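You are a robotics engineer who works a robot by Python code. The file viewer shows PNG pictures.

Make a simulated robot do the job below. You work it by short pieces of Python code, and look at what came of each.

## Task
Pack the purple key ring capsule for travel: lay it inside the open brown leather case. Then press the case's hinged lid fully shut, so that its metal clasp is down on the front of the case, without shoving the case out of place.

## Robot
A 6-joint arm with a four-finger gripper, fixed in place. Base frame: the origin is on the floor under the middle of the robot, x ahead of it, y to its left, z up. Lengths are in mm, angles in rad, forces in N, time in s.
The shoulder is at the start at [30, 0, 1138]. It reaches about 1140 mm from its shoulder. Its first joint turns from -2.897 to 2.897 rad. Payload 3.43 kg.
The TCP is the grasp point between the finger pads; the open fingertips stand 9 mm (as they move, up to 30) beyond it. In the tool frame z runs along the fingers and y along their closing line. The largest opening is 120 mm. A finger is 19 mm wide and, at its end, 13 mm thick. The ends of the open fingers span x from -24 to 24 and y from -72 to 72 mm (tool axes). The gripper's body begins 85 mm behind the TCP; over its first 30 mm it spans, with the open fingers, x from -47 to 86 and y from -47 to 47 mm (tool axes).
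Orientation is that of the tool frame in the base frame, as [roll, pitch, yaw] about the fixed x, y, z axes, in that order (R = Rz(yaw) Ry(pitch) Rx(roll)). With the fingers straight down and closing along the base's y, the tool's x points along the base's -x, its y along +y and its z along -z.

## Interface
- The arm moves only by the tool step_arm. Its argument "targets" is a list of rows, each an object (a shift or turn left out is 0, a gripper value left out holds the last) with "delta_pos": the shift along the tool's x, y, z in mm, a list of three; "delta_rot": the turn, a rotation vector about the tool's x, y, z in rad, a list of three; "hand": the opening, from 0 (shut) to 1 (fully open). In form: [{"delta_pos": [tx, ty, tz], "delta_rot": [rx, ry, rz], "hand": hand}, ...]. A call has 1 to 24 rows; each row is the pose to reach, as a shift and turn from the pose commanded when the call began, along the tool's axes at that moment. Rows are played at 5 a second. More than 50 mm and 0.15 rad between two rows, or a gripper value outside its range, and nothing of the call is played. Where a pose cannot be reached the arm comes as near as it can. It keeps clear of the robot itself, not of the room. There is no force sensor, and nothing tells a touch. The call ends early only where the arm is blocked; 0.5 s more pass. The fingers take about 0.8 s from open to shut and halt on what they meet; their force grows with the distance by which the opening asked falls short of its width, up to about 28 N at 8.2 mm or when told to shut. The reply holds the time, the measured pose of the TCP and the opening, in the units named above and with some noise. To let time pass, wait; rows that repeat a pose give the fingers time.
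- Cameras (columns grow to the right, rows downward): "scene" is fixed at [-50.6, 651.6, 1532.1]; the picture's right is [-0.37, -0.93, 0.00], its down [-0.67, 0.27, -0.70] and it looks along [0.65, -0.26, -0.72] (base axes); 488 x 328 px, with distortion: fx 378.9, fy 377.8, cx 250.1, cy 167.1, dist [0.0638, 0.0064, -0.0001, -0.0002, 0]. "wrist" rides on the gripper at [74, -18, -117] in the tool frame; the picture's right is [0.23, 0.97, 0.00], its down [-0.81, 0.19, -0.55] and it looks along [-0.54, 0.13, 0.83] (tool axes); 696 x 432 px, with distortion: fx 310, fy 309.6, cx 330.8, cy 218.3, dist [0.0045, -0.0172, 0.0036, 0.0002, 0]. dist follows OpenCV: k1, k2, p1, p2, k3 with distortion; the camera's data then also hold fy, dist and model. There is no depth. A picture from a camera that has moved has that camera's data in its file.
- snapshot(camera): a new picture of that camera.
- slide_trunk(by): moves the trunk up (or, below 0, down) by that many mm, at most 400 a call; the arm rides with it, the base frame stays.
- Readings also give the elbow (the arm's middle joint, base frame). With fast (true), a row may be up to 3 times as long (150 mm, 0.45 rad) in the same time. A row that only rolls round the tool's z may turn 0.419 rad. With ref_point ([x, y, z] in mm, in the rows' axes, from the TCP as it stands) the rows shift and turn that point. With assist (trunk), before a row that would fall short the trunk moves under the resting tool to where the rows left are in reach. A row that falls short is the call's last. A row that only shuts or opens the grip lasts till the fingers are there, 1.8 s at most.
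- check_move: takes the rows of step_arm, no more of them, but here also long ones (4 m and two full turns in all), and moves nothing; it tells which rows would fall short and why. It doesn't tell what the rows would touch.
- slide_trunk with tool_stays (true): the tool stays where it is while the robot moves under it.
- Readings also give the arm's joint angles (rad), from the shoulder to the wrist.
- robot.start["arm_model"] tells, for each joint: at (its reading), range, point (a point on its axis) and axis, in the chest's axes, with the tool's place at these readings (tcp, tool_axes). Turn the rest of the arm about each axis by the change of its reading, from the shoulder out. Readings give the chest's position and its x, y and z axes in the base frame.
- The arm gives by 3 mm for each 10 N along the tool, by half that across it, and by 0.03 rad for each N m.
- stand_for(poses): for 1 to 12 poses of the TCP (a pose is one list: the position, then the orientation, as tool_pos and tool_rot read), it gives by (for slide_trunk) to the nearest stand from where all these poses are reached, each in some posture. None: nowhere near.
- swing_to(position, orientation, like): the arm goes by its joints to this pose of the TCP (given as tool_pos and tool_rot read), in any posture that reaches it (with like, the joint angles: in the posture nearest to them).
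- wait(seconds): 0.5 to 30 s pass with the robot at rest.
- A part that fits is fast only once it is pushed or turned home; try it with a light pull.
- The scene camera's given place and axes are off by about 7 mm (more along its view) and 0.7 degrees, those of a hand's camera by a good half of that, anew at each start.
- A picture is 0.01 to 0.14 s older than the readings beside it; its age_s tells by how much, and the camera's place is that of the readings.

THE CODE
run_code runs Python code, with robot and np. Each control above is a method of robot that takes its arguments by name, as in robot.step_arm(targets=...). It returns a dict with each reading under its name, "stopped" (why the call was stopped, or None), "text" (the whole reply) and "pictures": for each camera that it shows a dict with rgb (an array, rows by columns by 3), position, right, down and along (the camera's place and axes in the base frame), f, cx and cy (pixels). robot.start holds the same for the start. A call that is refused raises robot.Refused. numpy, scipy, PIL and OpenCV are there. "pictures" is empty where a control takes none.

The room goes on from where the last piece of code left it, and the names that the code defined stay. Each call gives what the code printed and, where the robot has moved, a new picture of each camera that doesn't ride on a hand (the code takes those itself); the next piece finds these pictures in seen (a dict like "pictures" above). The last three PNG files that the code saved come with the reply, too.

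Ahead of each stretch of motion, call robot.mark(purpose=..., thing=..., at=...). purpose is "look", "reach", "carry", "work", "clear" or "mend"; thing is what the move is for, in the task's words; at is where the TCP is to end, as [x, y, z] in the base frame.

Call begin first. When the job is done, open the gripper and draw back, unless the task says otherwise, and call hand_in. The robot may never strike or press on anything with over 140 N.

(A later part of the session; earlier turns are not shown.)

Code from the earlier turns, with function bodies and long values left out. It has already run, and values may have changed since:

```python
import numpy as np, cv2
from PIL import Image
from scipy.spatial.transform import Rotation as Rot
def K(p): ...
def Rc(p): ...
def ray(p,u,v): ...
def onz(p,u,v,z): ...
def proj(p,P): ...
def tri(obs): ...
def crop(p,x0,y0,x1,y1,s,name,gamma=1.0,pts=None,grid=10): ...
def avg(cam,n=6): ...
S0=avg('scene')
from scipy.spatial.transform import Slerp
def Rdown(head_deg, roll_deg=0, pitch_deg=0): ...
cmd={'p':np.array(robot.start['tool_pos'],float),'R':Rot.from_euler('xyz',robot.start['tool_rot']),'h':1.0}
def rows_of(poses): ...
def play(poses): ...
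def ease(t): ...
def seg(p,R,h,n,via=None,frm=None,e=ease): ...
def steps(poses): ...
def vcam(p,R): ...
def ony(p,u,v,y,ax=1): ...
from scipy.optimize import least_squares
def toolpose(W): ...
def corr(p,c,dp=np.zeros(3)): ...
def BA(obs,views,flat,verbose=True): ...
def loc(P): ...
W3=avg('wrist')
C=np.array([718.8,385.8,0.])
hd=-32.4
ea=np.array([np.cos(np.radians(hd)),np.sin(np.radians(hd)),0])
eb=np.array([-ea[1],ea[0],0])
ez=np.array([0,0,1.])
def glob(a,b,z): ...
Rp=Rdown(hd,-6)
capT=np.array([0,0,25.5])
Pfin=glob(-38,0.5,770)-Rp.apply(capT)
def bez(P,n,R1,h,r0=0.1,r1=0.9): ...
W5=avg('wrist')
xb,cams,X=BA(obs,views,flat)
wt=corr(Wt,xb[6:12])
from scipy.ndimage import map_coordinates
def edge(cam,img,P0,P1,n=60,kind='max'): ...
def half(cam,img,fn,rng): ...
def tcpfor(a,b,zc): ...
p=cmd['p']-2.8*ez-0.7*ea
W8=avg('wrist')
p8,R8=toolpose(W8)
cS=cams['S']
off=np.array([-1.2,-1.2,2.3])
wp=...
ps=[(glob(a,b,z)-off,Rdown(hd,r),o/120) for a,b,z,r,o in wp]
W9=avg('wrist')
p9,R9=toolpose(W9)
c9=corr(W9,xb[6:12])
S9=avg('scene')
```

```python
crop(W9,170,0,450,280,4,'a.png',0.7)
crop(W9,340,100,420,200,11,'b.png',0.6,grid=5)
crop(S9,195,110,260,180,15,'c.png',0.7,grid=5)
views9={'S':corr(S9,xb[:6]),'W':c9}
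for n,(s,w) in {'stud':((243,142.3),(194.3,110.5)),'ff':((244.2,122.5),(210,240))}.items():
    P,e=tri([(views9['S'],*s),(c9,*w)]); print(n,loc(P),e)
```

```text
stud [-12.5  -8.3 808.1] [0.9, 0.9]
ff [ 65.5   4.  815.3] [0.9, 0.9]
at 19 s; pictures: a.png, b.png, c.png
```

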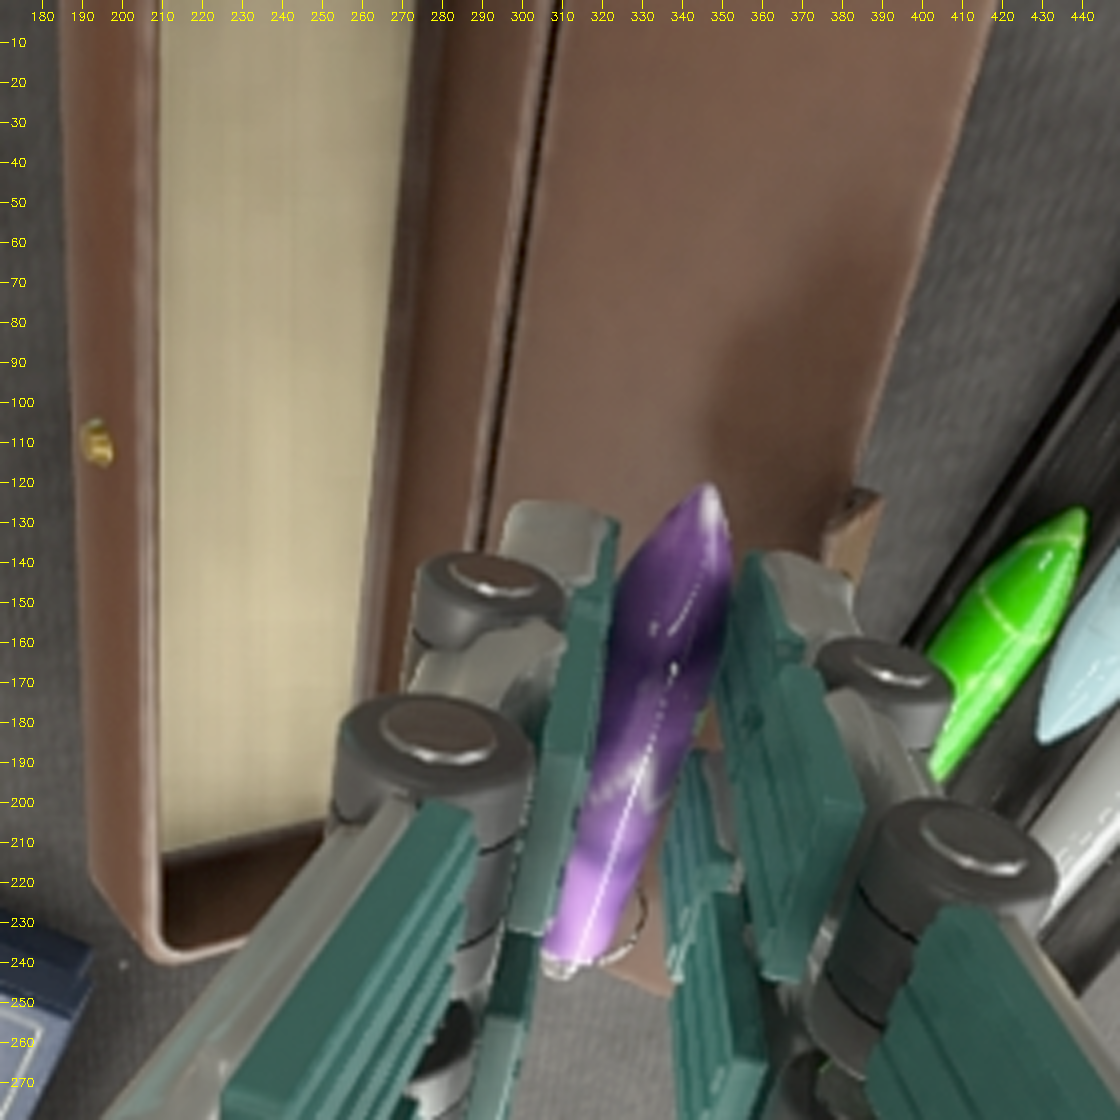

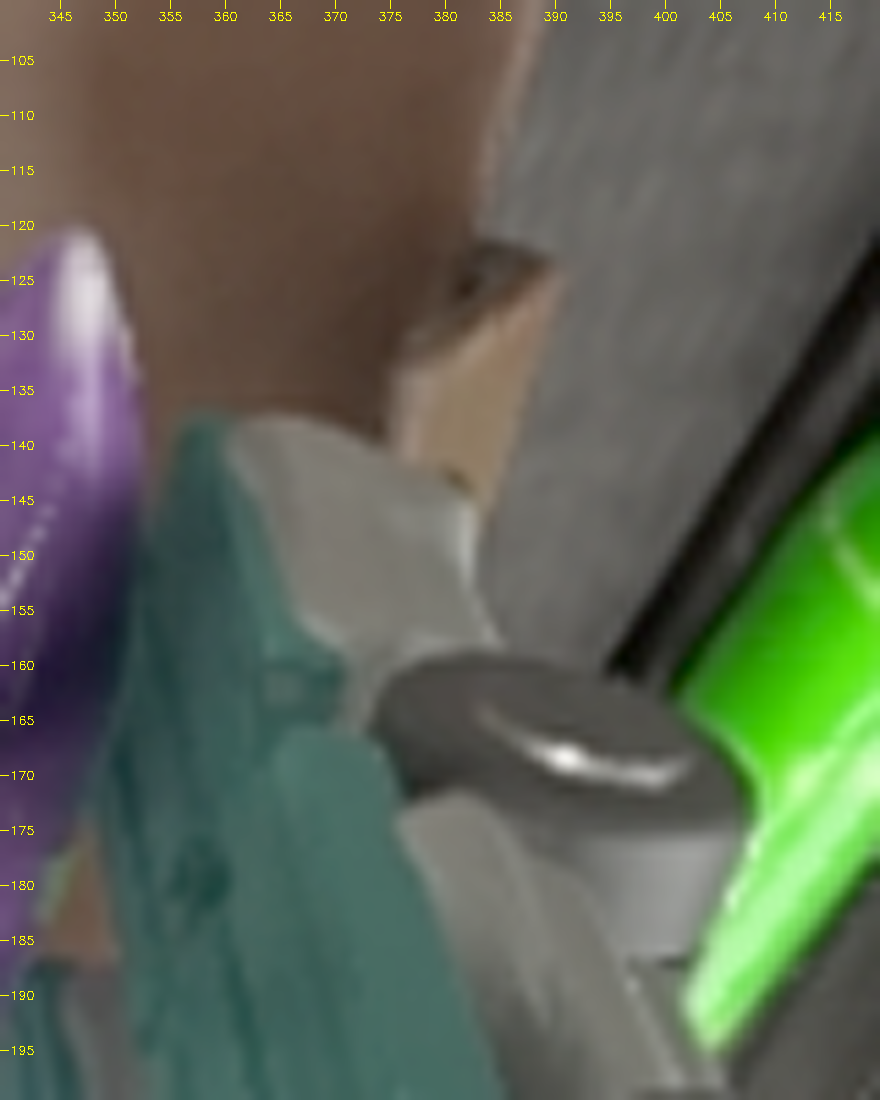

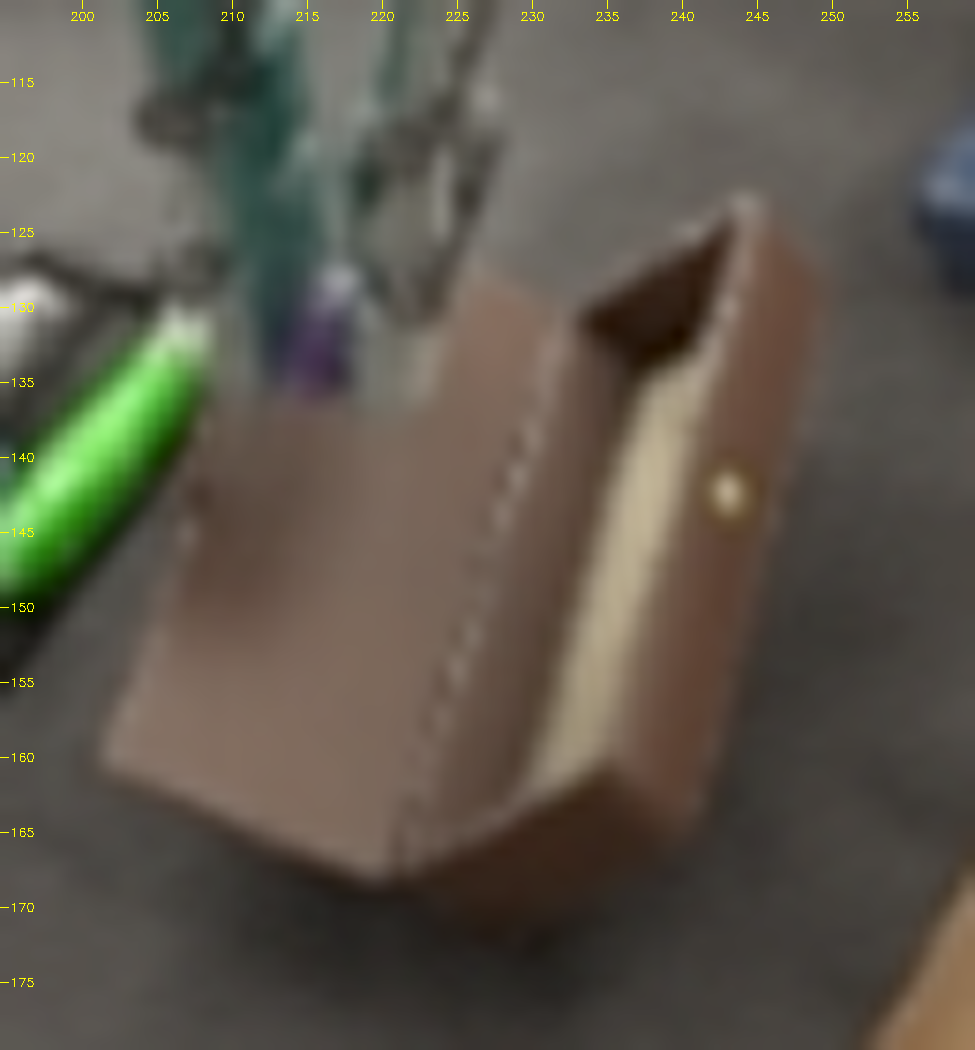

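```python
def casemodel(x):
    da,db,yaw,phi,th=x[:5]; dz=x[5] if len(x)>5 else 0
    def body(a,b,z):
        bb=b-26.5; b2=26.5+bb*np.cos(phi)+z*np.sin(phi); z2=-bb*np.sin(phi)+z*np.cos(phi)
        a3=a*np.cos(yaw)-b2*np.sin(yaw)+da; b3=a*np.sin(yaw)+b2*np.cos(yaw)+db
        return glob(a3,b3,z2+758.3+dz)
    def lid(a,r,n=0): return body(a,27.5-r*np.cos(th)+n*np.sin(th),26.3+r*np.sin(th)+n*np.cos(th))
    return body,lid
def ldist(cam,A,B,q):
    a,b=proj(cam,[A,B]); d=(b-a)/np.linalg.norm(b-a); return d[0]*(q[1]-a[1])-d[1]*(q[0]-a[0])
cs=views9['S']
def res(x):
    body,lid=casemodel(x); r=[]
    for cam,P,q in ((cs,lid(-82,54.5),(201.2,160.5)),(cs,lid(-82,1),(220.5,168.3)),(cs,lid(81,1),(231,130.5)),(cs,body(-81.5,-25.5,25.3),(235.5,160.3)),(cs,body(80,-25.5,25.3),(244.2,122.5)),(cs,body(80,-25.5,0),(249.8,128.5)),(cs,body(-81.5,-25.5,0),(240.5,164.8)),(cs,body(-1,-29.5,18),(243,142.3))):
        r+=list((proj(cam,P)[0]-q)/0.6)
    for cam,P,q in ((c9,body(-1,-29.5,18),(194.3,110.5)),(c9,body(80,-25.5,25.3),(209,240)),(c9,body(78,-26.5,0),(192,217)),(c9,lid(81,54.5),(337,248.5))):
        r+=list((proj(cam,P)[0]-q)/1.5)
    for A,B,qs in ((lid(-50,0),lid(10,0),((307,0),(290,135))),(lid(-50,54.5,1),lid(10,54.5,1),((417,0),(385,120))),(body(-50,-25.7,25.3),body(50,-25.7,25.3),((207,0),(207,200)))):
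        r+=[ldist(c9,A,B,q)/1.0 for q in qs]
    return np.array(r)
for x0 in ([0,0,0,.7,1.96],[0,0,0,.7,1.96,0]):
    s=least_squares(res,x0); x9=s.x; print(s.cost,x9[:2],np.degrees(x9[2:5]),x9[5:],s.fun)
body,lid=casemodel(x9)
print('lid edge',loc(lid(0,54.5)),'clasp tip',loc(lid(-12,55.5,-22)),loc(lid(12,55.5,-22)),'pivot',loc(body(-80,26.5,0)),loc(body(80,26.5,0)))
print(proj(c9,[lid(-12,55.5,2),lid(-12,55.5,-22),lid(12,55.5,-22)]))
print('finger tips back',[loc(p9+R9.apply([x,y,z])) for x in (24,5,-5,-24) for y,z in ((8.2,28.8),(20.5,25))])
for n,q in {'tip':(346.7,120.5),'neck':(309.5,240)}.items(): print(n,ony(wt,*q,0.3))
```

```text
28.604754862398398 [-11.6  -4.2] [  1.5  41.7 115.2] [] [ 1.   0.7 -0.9 -0.   1.1 -0.2 -2.1  1.2  0.9  1.1  1.   0.2  0.1  3.1
 -0.8 -0.1 -0.5  1.1 -0.4  0.5 -0.9  0.9  4.1  1.2  1.4 -0.4  0.2 -3.
 -0.3  0.7]
28.023766626032646 [-12.3  -4.3] [  1.6  42.2 114.2] [0.9] [ 0.9  0.5 -1.  -0.   1.  -0.3 -2.4  1.1  0.6  0.9  0.8 -0.  -0.   2.9
 -1.1 -0.4 -0.7  0.6 -0.4  0.7 -1.1  1.   4.3  1.3  1.3 -0.4  0.3 -2.9
 -0.5  0.7]
lid edge [-15.   90.4 799.9] clasp tip [-26.7  82.2 820.4] [ -2.7  82.9 820.4] pivot [-93.   19.9 759.2] [ 66.9  24.4 759.2]
[[383.5 122.4]
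 [371.6 131.2]
 [359.4 174.4]]
finger tips back [array([-24.6,  75.2, 825.2]), array([-24.6,  87.5, 829. ]), array([ -5.6,  75.3, 825.1]), array([ -5.6,  87.6, 829. ]), array([  4.4,  75.3, 825.1]), array([  4.4,  87.6, 828.9]), array([ 23.4,  75.3, 825. ]), array([ 23.4,  87.6, 828.8])]
tip [31.7  0.3 21.2]
neck [-64.2   0.3  55.5]
at 19 s; pictures: none, as the robot has not moved
```

```python
P,e=tri([(cs,217.2,128.8),(c9,346.7,120.5)]); print('tip',loc(P),R9.inv().apply(P-p9),e)
o1,d1=ray(wt,346.7,120.5);o2,d2=ray(wt,309.8,239.5)
for t in np.arange(140,160,3):
    T=o1+d1*t; b=d2@(o2-T); c=(o2-T)@(o2-T)-92.2**2; 
    for sg in (1,):
        u=-b+sg*np.sqrt(b*b-c); N=o2+d2*u; print(t,T,N,'pitch',round(np.degrees(np.arctan2(N[2]-T[2],T[0]-N[0])),1),'z at x=14',round(T[2]+(N[2]-T[2])*(T[0]-14)/(T[0]-N[0]),1))
o,d=ray(wt,309,261);print('ref neck dist',np.linalg.norm(np.array([-60,0,27])-o))
crop(W9,290,190,350,260,14,'a.png',0.7,grid=5)
crop(W5,290,210,350,280,14,'b.png',0.7,grid=5)
```

```text
tip [-41.2  58.5 871.7] [ 40.9  -8.5 -17.6] [4.3, 4.3]
140 [33.  -0.3 16.2] [-54.9  -0.7  43.9] pitch 17.5 z at x=14 22.2
143 [32.3  0.  19.1] [-56.1  -0.6  45.5] pitch 16.6 z at x=14 24.5
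146 [31.5  0.4 22. ] [-57.2  -0.4  47. ] pitch 15.8 z at x=14 26.9
149 [30.8  0.7 24.8] [-58.4  -0.3  48.5] pitch 14.9 z at x=14 29.3
152 [30.   1.1 27.7] [-59.5  -0.1  50. ] pitch 14.0 z at x=14 31.7
155 [29.2  1.4 30.6] [-60.6   0.   51.4] pitch 13.0 z at x=14 34.1
158 [28.5  1.8 33.5] [-61.7   0.2  52.8] pitch 12.1 z at x=14 36.6
ref neck dist 194.62020611941674
at 19 s; pictures: a.png, b.png
```

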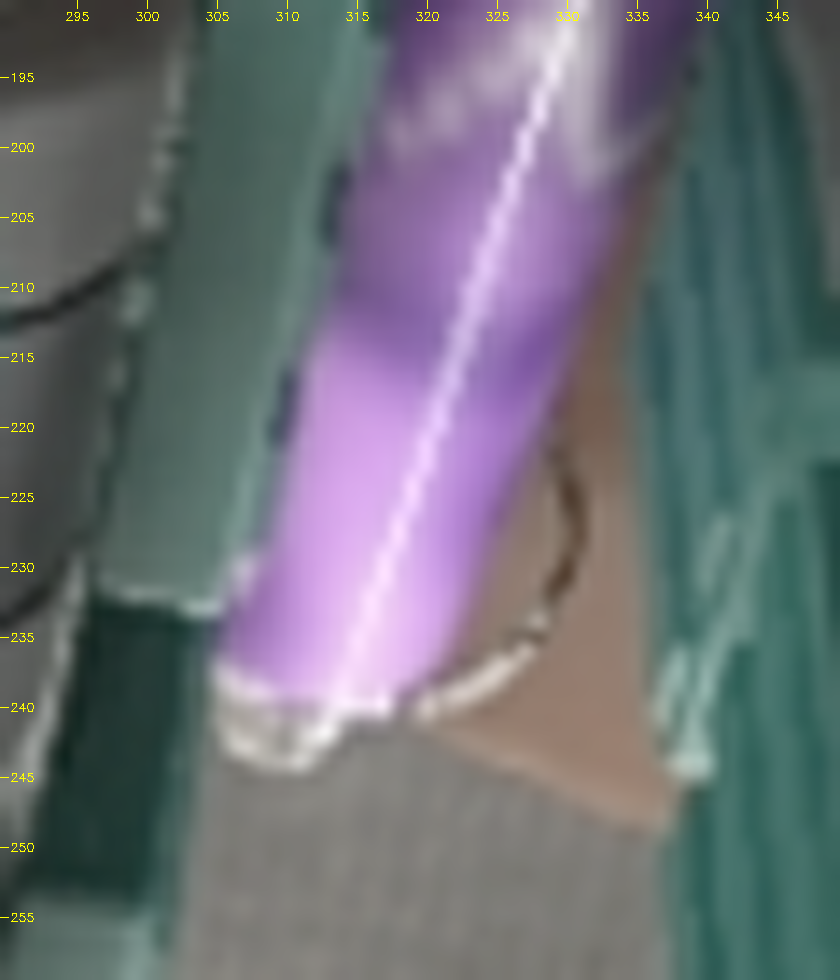

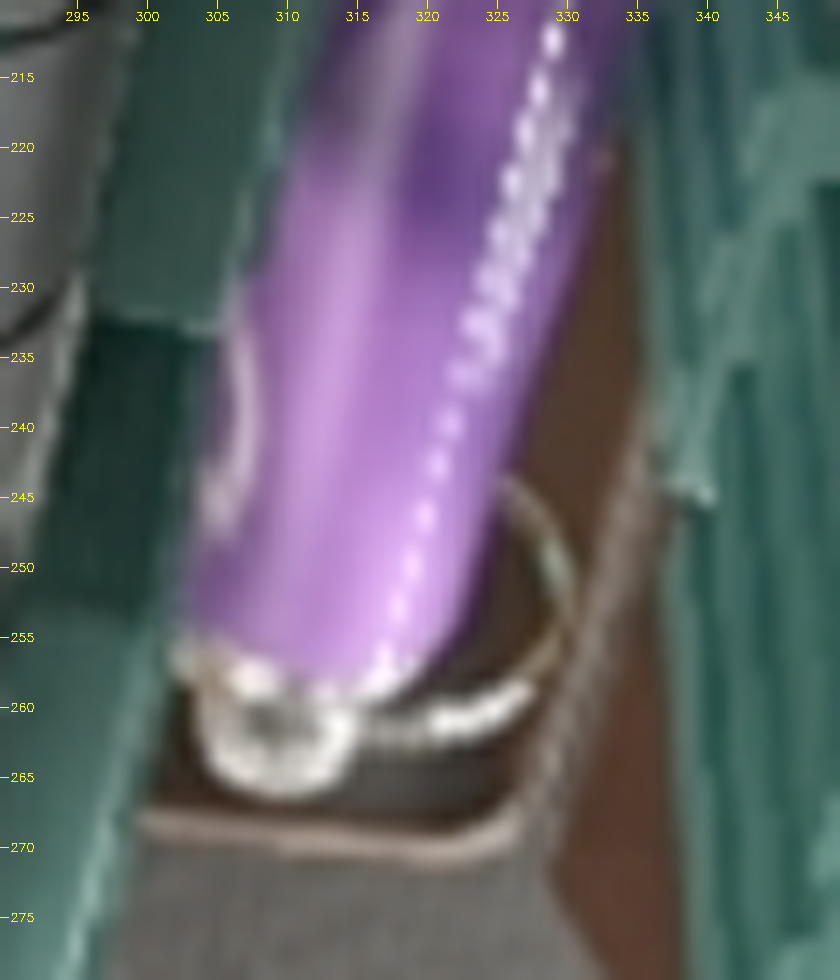

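```python
rad=88.2; a0=np.radians(43); base=cmd['p'].copy(); Rv=cmd['R']
def arc(deg): a=np.radians(deg); return base+rad*(np.sin(a)-np.sin(a0))*eb+rad*(np.cos(a)-np.cos(a0))*ez
robot.mark(purpose="mend",thing="brown leather case",at=arc(1).tolist())
play([(arc(d),Rv,0.0) for d in (41,37.5,33,28.5,24,21)])
W10=avg('wrist'); p10,R10=toolpose(W10); print(loc(p10))
c10=corr(W10,xb[6:12])
crop(W10,170,0,450,300,3,'a.png',0.7)
S10=avg('scene'); crop(S10,190,90,280,190,9,'c.png',0.7)
```

```text
t: 20.0
tool_pos: [741.1, 419.8, 872.0]
tool_rot: [3.136, -0.006, 2.579]
grip_width: 16.5
joint angles: [-0.531, 1.166, 0.0, 2.066, 0.007, 1.562, 1.093]
elbow: [358.6, 193.3, 1303.3]
joints allow a turn about the tool's z of: [1.92, -4.014]
trunk travel left (down, up): [-125.0, 415.0]
chest position: [4.5, 4.1, 1137.4]
chest axes: [[1.0, 0.0001, -0.0037], [-0.0001, 1.0, -0.0026], [0.0037, 0.0026, 1.0]]
stopped None | cmd [742.2 422.  868.5] err [-1.1 -2.2  3.5] roterr mrad [-5.6  6.  -2.9]
[  0.   40.7 871.5]
at 20 s; pictures: scene, a.png, c.png
```

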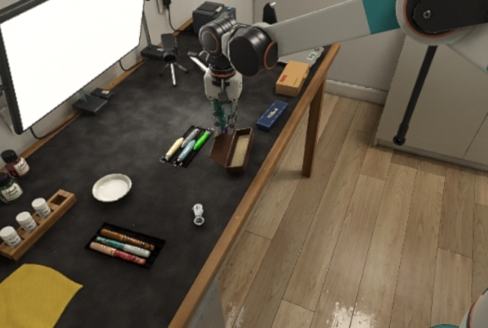

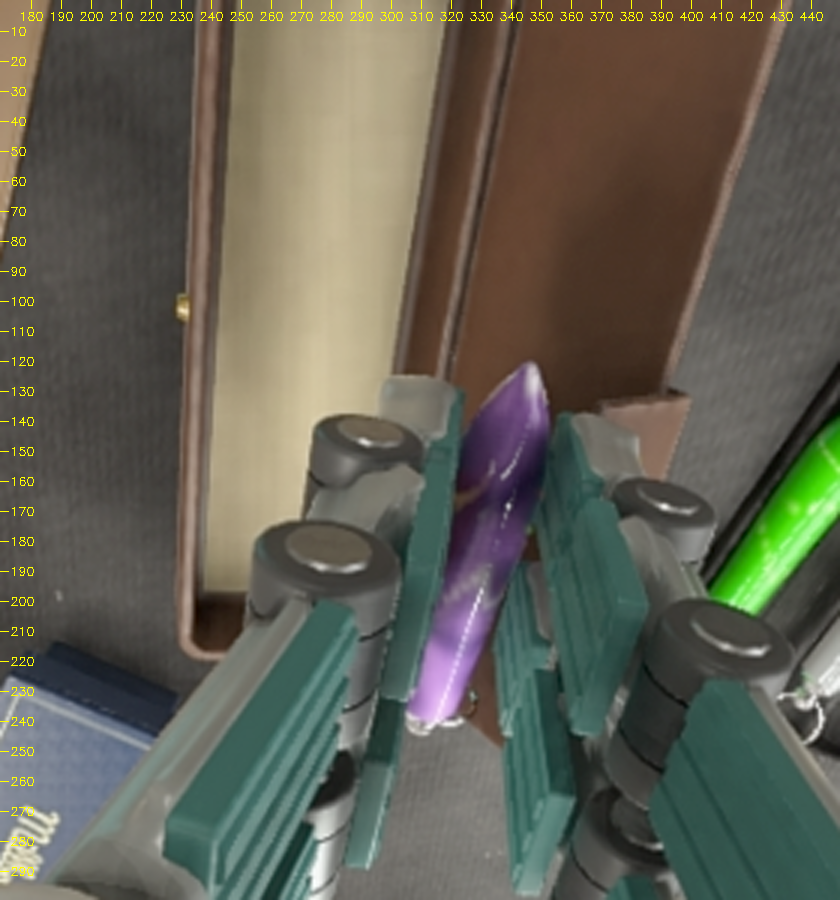

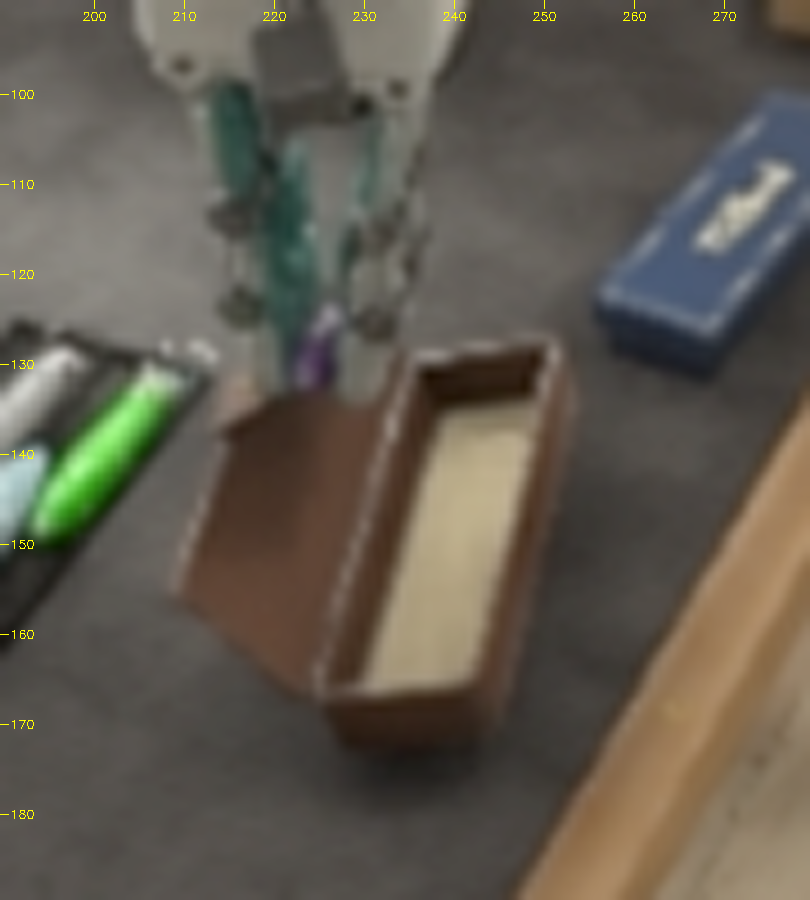

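```python
play([(arc(d)+dz*ez,Rv,0.0) for d,dz in ((18,0),(14,0.3),(10,0.6),(6,1),(2,2),(-2,4),(-5,7))])
W11=avg('wrist'); p11,R11=toolpose(W11); print(loc(p11))
c11=corr(W11,xb[6:12])
crop(W11,200,0,480,300,4,'a.png',0.7)
S11=avg('scene'); crop(S11,190,90,280,190,9,'c.png',0.7)
```

```text
t: 21.7
tool_pos: [721.0, 389.5, 882.3]
tool_rot: [-3.14, -0.002, 2.579]
grip_width: 16.5
joint angles: [-0.513, 1.072, 0.0, 2.142, 0.002, 1.569, 1.075]
elbow: [346.8, 181.0, 1338.7]
joints allow a turn about the tool's z of: [1.92, -4.014]
trunk travel left (down, up): [-125.0, 415.0]
chest position: [4.6, 4.0, 1137.4]
chest axes: [[1.0, 0.0, -0.0038], [0.0, 1.0, -0.0025], [0.0038, 0.0025, 1.0]]
stopped None | cmd [721.2 388.8 881.1] err [-0.2  0.7  1.2] roterr mrad [ 1.6  2.  -2.9]
[ -0.2   4.2 882.4]
at 22 s; pictures: scene, a.png, c.png
```

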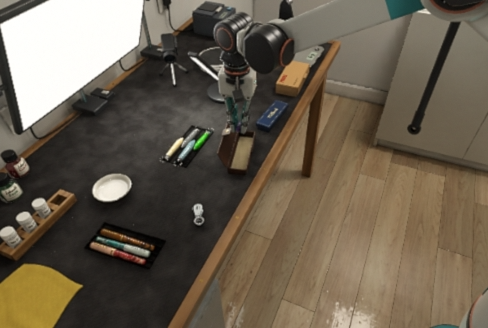

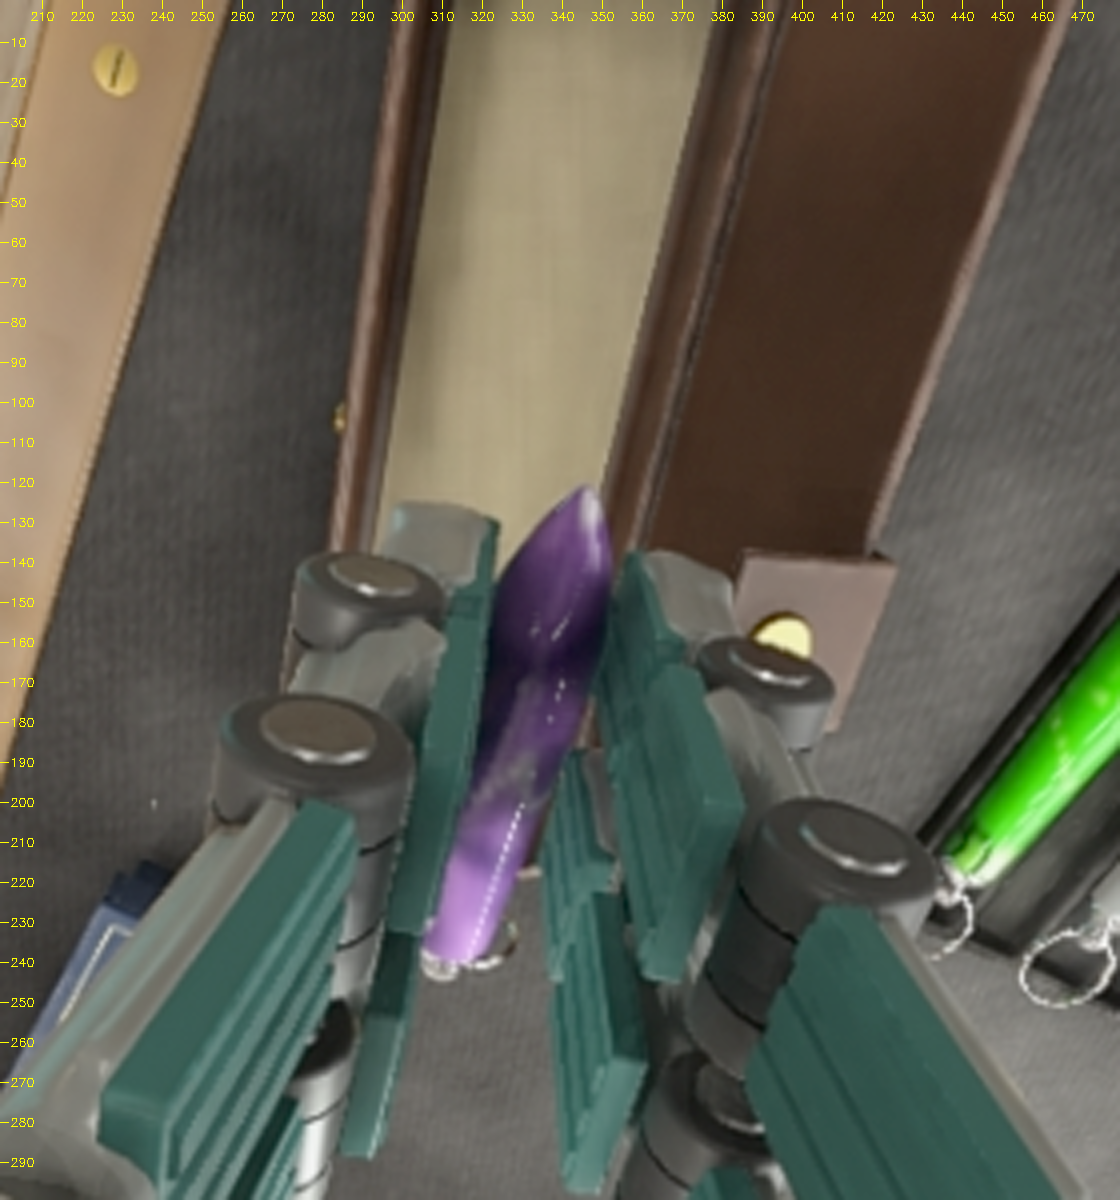

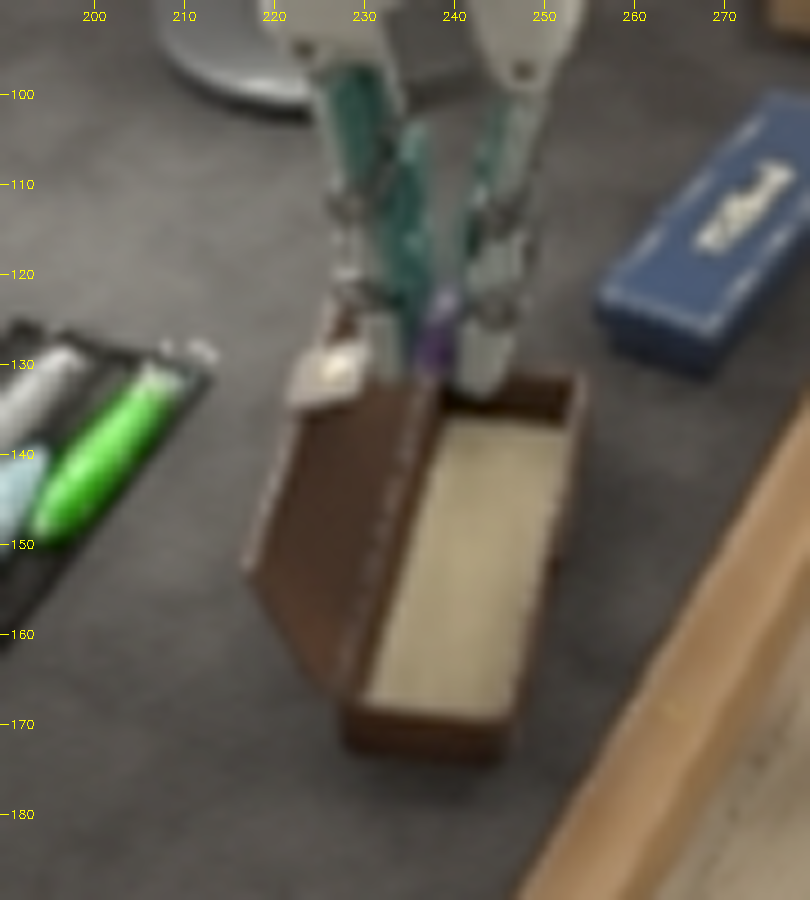

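```python
print('screw2 check',loc(onz(c11,228.2,16.8,758.3)),loc(X['screw2']))
print('front rim',[loc(onz(c11,*q,783.5)) for q in ((299,5),(294.5,50),(289,100),(285.5,130))])
print('back rim',[loc(onz(c11,*q,783.5)) for q in ((391.5,10),(380,55),(368,100),(359.5,132))])
print('far rim',loc(onz(c11,331.5,217.5,783.5)),'stud',loc(onz(c11,283.5,103.5,776.6)))
print('lid edge',[loc(onz(c11,*q,835)) for q in ((463,5),(441,65),(419,128))],'clasp',loc(onz(c11,385.5,137,846.8)),loc(onz(c11,423,141,838)),loc(onz(c11,408,182,838)),'claspstud',loc(onz(c11,395,160,844.5)))
def scenefit(Sa,Sb,mask_pts):
    # shift+yaw of the case between two scene pictures by photometric fit over model points
    ca=corr(Sa,xb[:6]); A=Sa['rgb'].astype(float);B=Sb['rgb'].astype(float)
    P=np.array(mask_pts,float); qa=proj(ca,[glob(*p) for p in P]); va=np.stack([map_coordinates(A[...,k],[qa[:,1],qa[:,0]],order=1) for k in range(3)],1)
    def r(x):
        a=P[:,0]*np.cos(x[2])-P[:,1]*np.sin(x[2])+x[0]; b=P[:,0]*np.sin(x[2])+P[:,1]*np.cos(x[2])+x[1]
        q=proj(ca,C+a[:,None]*ea+b[:,None]*eb+P[:,2:]*ez); vb=np.stack([map_coordinates(B[...,k],[q[:,1],q[:,0]],order=1) for k in range(3)],1)
        return (vb*x[3]-va).ravel()
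    s=least_squares(r,[-10,-4,0.02,1],diff_step=None,x_scale=[1,1,.01,.02],loss='soft_l1',f_scale=8); return s.x[:2],np.degrees(s.x[2])
pts=[(a,b,772) for a in np.arange(-112,50,3) for b in np.arange(-40,36,2)]
print(scenefit(S0,S11,pts))
```

```text
screw2 check [-53.3 -77.1 758.3] [-53.9 -77.6 758.3]
front rim [array([-70.1, -30.7, 783.5]), array([-46.4, -29.3, 783.5]), array([-16.1, -27.8, 783.5]), array([  4.7, -27. , 783.5])]
back rim [array([-80.1,  22.3, 783.5]), array([-55.9,  23.2, 783.5]), array([-28.2,  23.8, 783.5]), array([ -5.9,  24.4, 783.5])]
far rim [ 69.3  21.8 783.5] stud [-11.2 -31.7 776.6]
lid edge [array([-86.6,  44.5, 835. ]), array([-61.6,  45. , 835. ]), array([-30.2,  46.3, 835. ])] clasp [-24.7  27.4 846.8] [-24.7  50.1 838. ] [  0.4  51.1 838. ] claspstud [-13.1  37.  844.5]
(array([-10.5,  -3.2]), np.float64(1.718914115310682))
at 22 s; pictures: none, as the robot has not moved
```

```python
C0,ea0,eb0,hd0=C.copy(),ea.copy(),eb.copy(),hd
C=C0-10.5*ea0-2.4*eb0; hd=hd0+1.9
ea=np.array([np.cos(np.radians(hd)),np.sin(np.radians(hd)),0]); eb=np.array([-ea[1],ea[0],0])
print(C,'now',loc(p11))
def fingerpts(op):
    h=op/2; prof=[(h,28.8),(h+12,26),(h+12.8,20),(h+13,5.5)]+[(h+13+7*np.sin(t),-1.5+7*np.cos(t)) for t in np.linspace(0,np.pi,7)]+[(h+18,z) for z in range(-10,-28,-4)]+[(h+13+7.3*np.sin(t),-34.5+7.3*np.cos(t)) for t in np.linspace(0,np.pi,7)]+[(h+13+6+(31.5-h-13)*t,-34.5-53*t) for t in np.linspace(.1,1,12)]
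    return np.array([(x,s*y,z) for x in np.linspace(-25,25,11) for s in (-1,1) for y,z in prof])
claspP=np.array([(a,29+t*20.3,847-t*8.5) for a in np.linspace(-12.5,12.5,11) for t in np.linspace(0,1,8)])
lidP=np.array([(a,28+t*20,785+t*50) for a in np.linspace(-82,82,60) for t in np.linspace(0,1,20)])
rimP=np.array([(a,b,z) for a in np.linspace(-80,80,120) for b in (-24.3,24.3,-27,27) for z in (783.5,780,776,772,768)]+[(a,b,783.5) for a in (-80,-82.5) for b in np.linspace(-24,24,20)])
from scipy.spatial import cKDTree
def clear(p,R,op):
    F=np.array([loc(q) for q in p+R.apply(fingerpts(op))]); return [round(float(cKDTree(M).query(F)[0].min()),1) for M in (claspP,lidP,rimP)]
Rq=Rdown(hd,-3,-14); Q=np.array([0,0.2,30.9])
def tq(a,b,z,R=None): R=R or Rq; return glob(a,b,z)-R.apply(Q)
print('tip,neck',loc(tq(-40,0,771)+Rq.apply([31.5,0,22])),loc(tq(-40,0,771)+Rq.apply([-57.2,0,47])))
off=p11-cmd['p']; print(off); off=np.array([-1.0,-0.8,2.0])
sl=Slerp([0,1],Rot.concatenate([cmd['R'],Rq]))
wp=[(3,3,853,.15),(-9,-1,853,.4),(-21,-2.5,846,.7),(-28,-2,832,.92),(-30,-1,814,1),(-29,-0.3,801,1),(-28,0,796,1)]
ps=[(tq(a,b,z,sl(u))-off,sl(u),0.0) for a,b,z,u in wp]; print(steps(ps))
for p,R,h in ps: print(loc(p+off),clear(p+off,R,16))
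for a,z in ((-28,786),(-33,780),(-40,771)): print(a,z,clear(tq(a,0,z),Rq,16),clear(tq(a,0,z),Rq,20.5))
print(robot.check_move(targets=rows_of(ps))['text'])
```

```text
[708.6 389.4   0. ] now [ 10.5   6.3 882.4]
tip,neck [-72.7  -0.3 772. ] [ 19.4  -0.1 769.2]
[-0.3  0.7  1.3]
(np.float64(18.351172587821946), 0.07536069217314696)
[  1.9   2.6 883.9] [12.0, 33.0, 71.9]
[-12.   -1.8 883.7] [14.9, 35.5, 70.7]
[-26.3  -3.8 876.4] [13.6, 32.9, 61.6]
[-34.9  -3.6 862.1] [11.3, 26.9, 46.8]
[-37.5  -2.8 843.9] [5.5, 19.2, 28.3]
[-36.5  -2.1 830.9] [6.0, 13.7, 15.6]
[-35.5  -1.8 825.9] [6.2, 11.7, 11.0]
-28 786 [7.8, 8.2, 4.2] [6.1, 6.0, 2.0]
-33 780 [12.4, 7.7, 3.1] [11.6, 5.5, 0.9]
-40 771 [20.3, 5.7, 2.7] [19.8, 3.6, 0.7]
every row is in reach
at 22 s; pictures: scene
```

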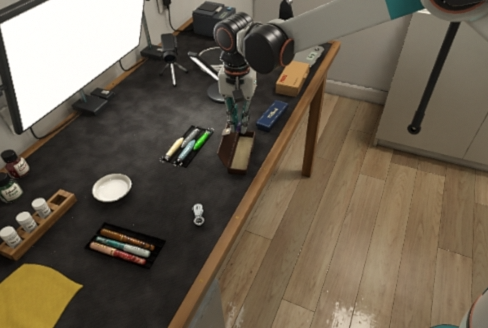

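```python
robot.mark(purpose="mend",thing="purple key ring capsule",at=tq(-40,0.5,771).tolist())
play(ps)
W12=avg('wrist'); p12,R12=toolpose(W12); print(loc(p12),loc(p12+R12.apply(Q)))
c12=corr(W12,xb[6:12])
crop(W12,220,30,480,340,4,'b.png',0.7,pts=proj(c12,[glob(a,b,783.5) for a in np.arange(-80,81,10) for b in (-24.3,24.3)]))
```

```text
t: 23.5
tool_pos: [677.6, 405.7, 826.7]
tool_rot: [3.084, 0.241, 2.598]
grip_width: 16.5
joint angles: [-0.623, 1.045, 0.0, 2.391, -0.201, 1.419, 1.176]
elbow: [322.6, 209.2, 1347.9]
joints allow a turn about the tool's z of: [1.745, -4.189]
trunk travel left (down, up): [-125.0, 415.0]
chest position: [4.3, 4.4, 1137.4]
chest axes: [[1.0, 0.0001, -0.0035], [-0.0001, 1.0, -0.0028], [0.0035, 0.0028, 1.0]]
stopped None | cmd [678.2 406.7 823.9] err [-0.6 -1.   2.8] roterr mrad [-4.1  3.1 -1.6]
[-36.2  -2.  827. ] [-28.7  -0.1 797.1]
at 24 s; pictures: scene, b.png
```

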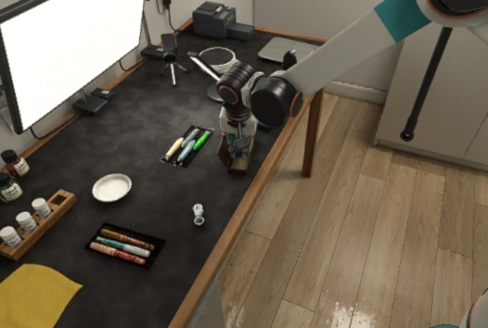

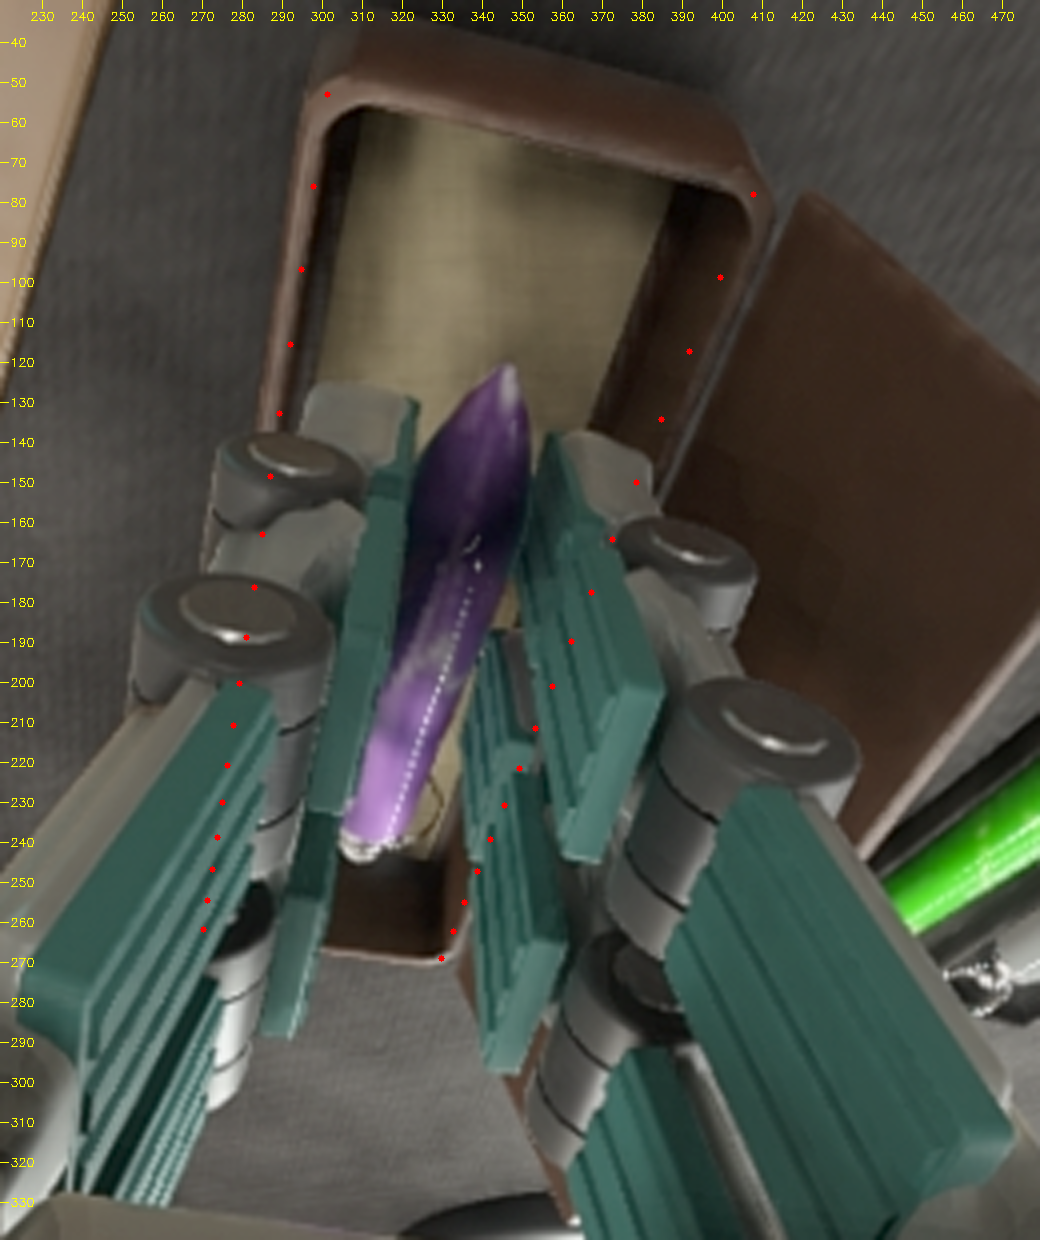

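```python
b0=cmd['p'].copy()
ps=[(b0+da*ea+db*eb+dz*ez,Rq,0.0) for da,db,dz in ((0.5,1,-5),(0.5,1.3,-10),(-2.5,1.3,-13.5),(-6.5,1.3,-16.5),(-9.5,1.3,-20),(-11,1.3,-23.5),(-11.5,1.3,-26))]
play(ps)
W13=avg('wrist'); p13,R13=toolpose(W13); print(loc(p13),loc(p13+R13.apply(Q)))
c13=corr(W13,xb[6:12])
crop(W13,240,60,440,330,4,'b.png',0.6,pts=proj(c13,[glob(a,b,783.5) for a in np.arange(-80,81,10) for b in (-24.3,24.3)]))
```

```text
t: 25.3
tool_pos: [668.2, 414.0, 801.1]
tool_rot: [3.084, 0.241, 2.598]
grip_width: 16.5
joint angles: [-0.639, 1.087, 0.0, 2.428, -0.202, 1.422, 1.194]
elbow: [323.9, 219.5, 1329.9]
joints allow a turn about the tool's z of: [1.745, -4.189]
trunk travel left (down, up): [-125.0, 415.0]
chest position: [4.3, 4.4, 1137.4]
chest axes: [[1.0, 0.0, -0.0035], [0.0, 1.0, -0.0028], [0.0035, 0.0028, 1.0]]
stopped None | cmd [668.9 413.6 797.9] err [-0.7  0.4  3.2] roterr mrad [-4.1  3.1 -1.6]
[-48.1   0.9 801.2] [-40.8   2.7 771.3]
at 25 s; pictures: scene, b.png
```

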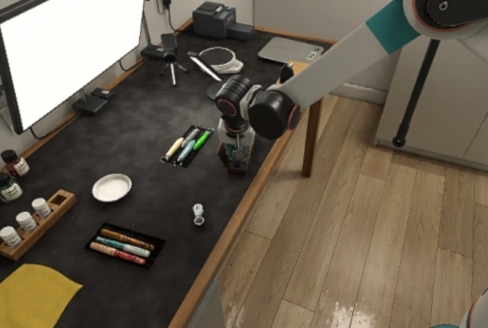

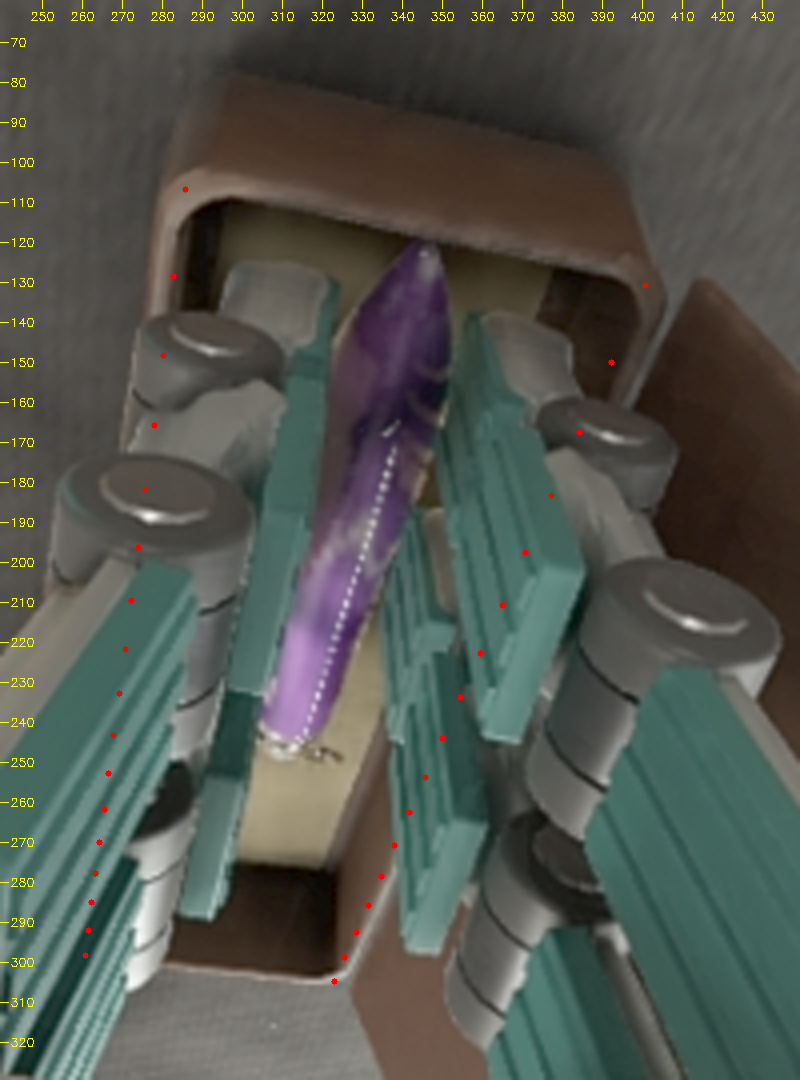

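```python
robot.mark(purpose="clear",thing="purple key ring capsule",at=tq(-40,0,805).tolist())
p=cmd['p']-1.0*ez-1.0*eb
play([(p,Rq,0.0),(p,Rq,23.5/120)])
W14=avg('wrist'); p14,R14=toolpose(W14); print(loc(p14),loc(p14+R14.apply(Q)))
c14=corr(W14,xb[6:12])
crop(W14,260,90,420,290,6,'b.png',0.6)
```

```text
t: 30.6
tool_pos: [668.8, 413.8, 801.5]
tool_rot: [3.085, 0.241, 2.598]
grip_width: 22.8
joint angles: [-0.639, 1.089, 0.0, 2.428, -0.202, 1.424, 1.192]
elbow: [325.7, 217.0, 1332.3]
joints allow a turn about the tool's z of: [1.745, -4.189]
trunk travel left (down, up): [-125.0, 415.0]
chest position: [4.0, 4.3, 1137.4]
chest axes: [[1.0, 0.0, -0.0032], [0.0, 1.0, -0.0027], [0.0032, 0.0027, 1.0]]
stopped None | cmd [668.4 412.8 796.9] err [0.4 1.  4.6] roterr mrad [-3.1  3.1 -1.6]
[-47.7   0.5 800.7] [-40.3   2.2 770.7]
at 31 s; pictures: scene, b.png
```

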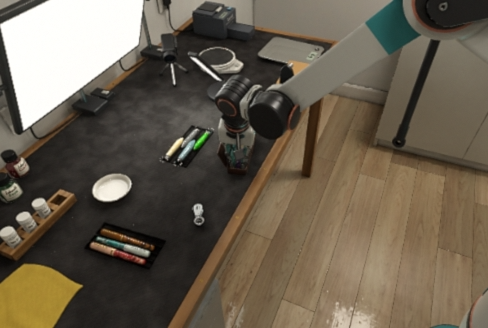

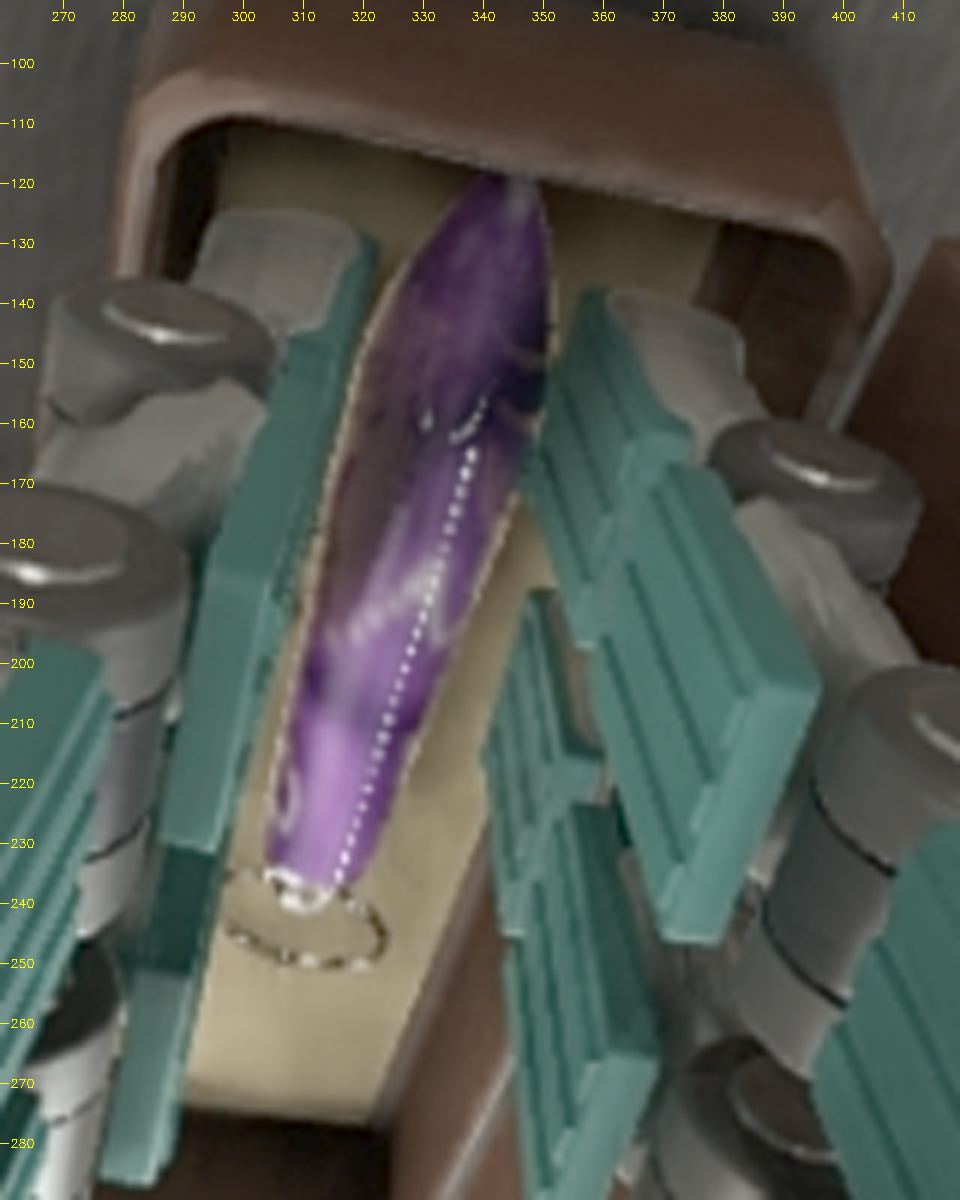

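```python
for nm,W in (('W3',W3),('W13',W13),('W14',W14)):
    crop(W,260,110,420,230,8,nm+'.png',0.55,grid=5)
```

```text
at 31 s; pictures: W3.png, W13.png, W14.png
```

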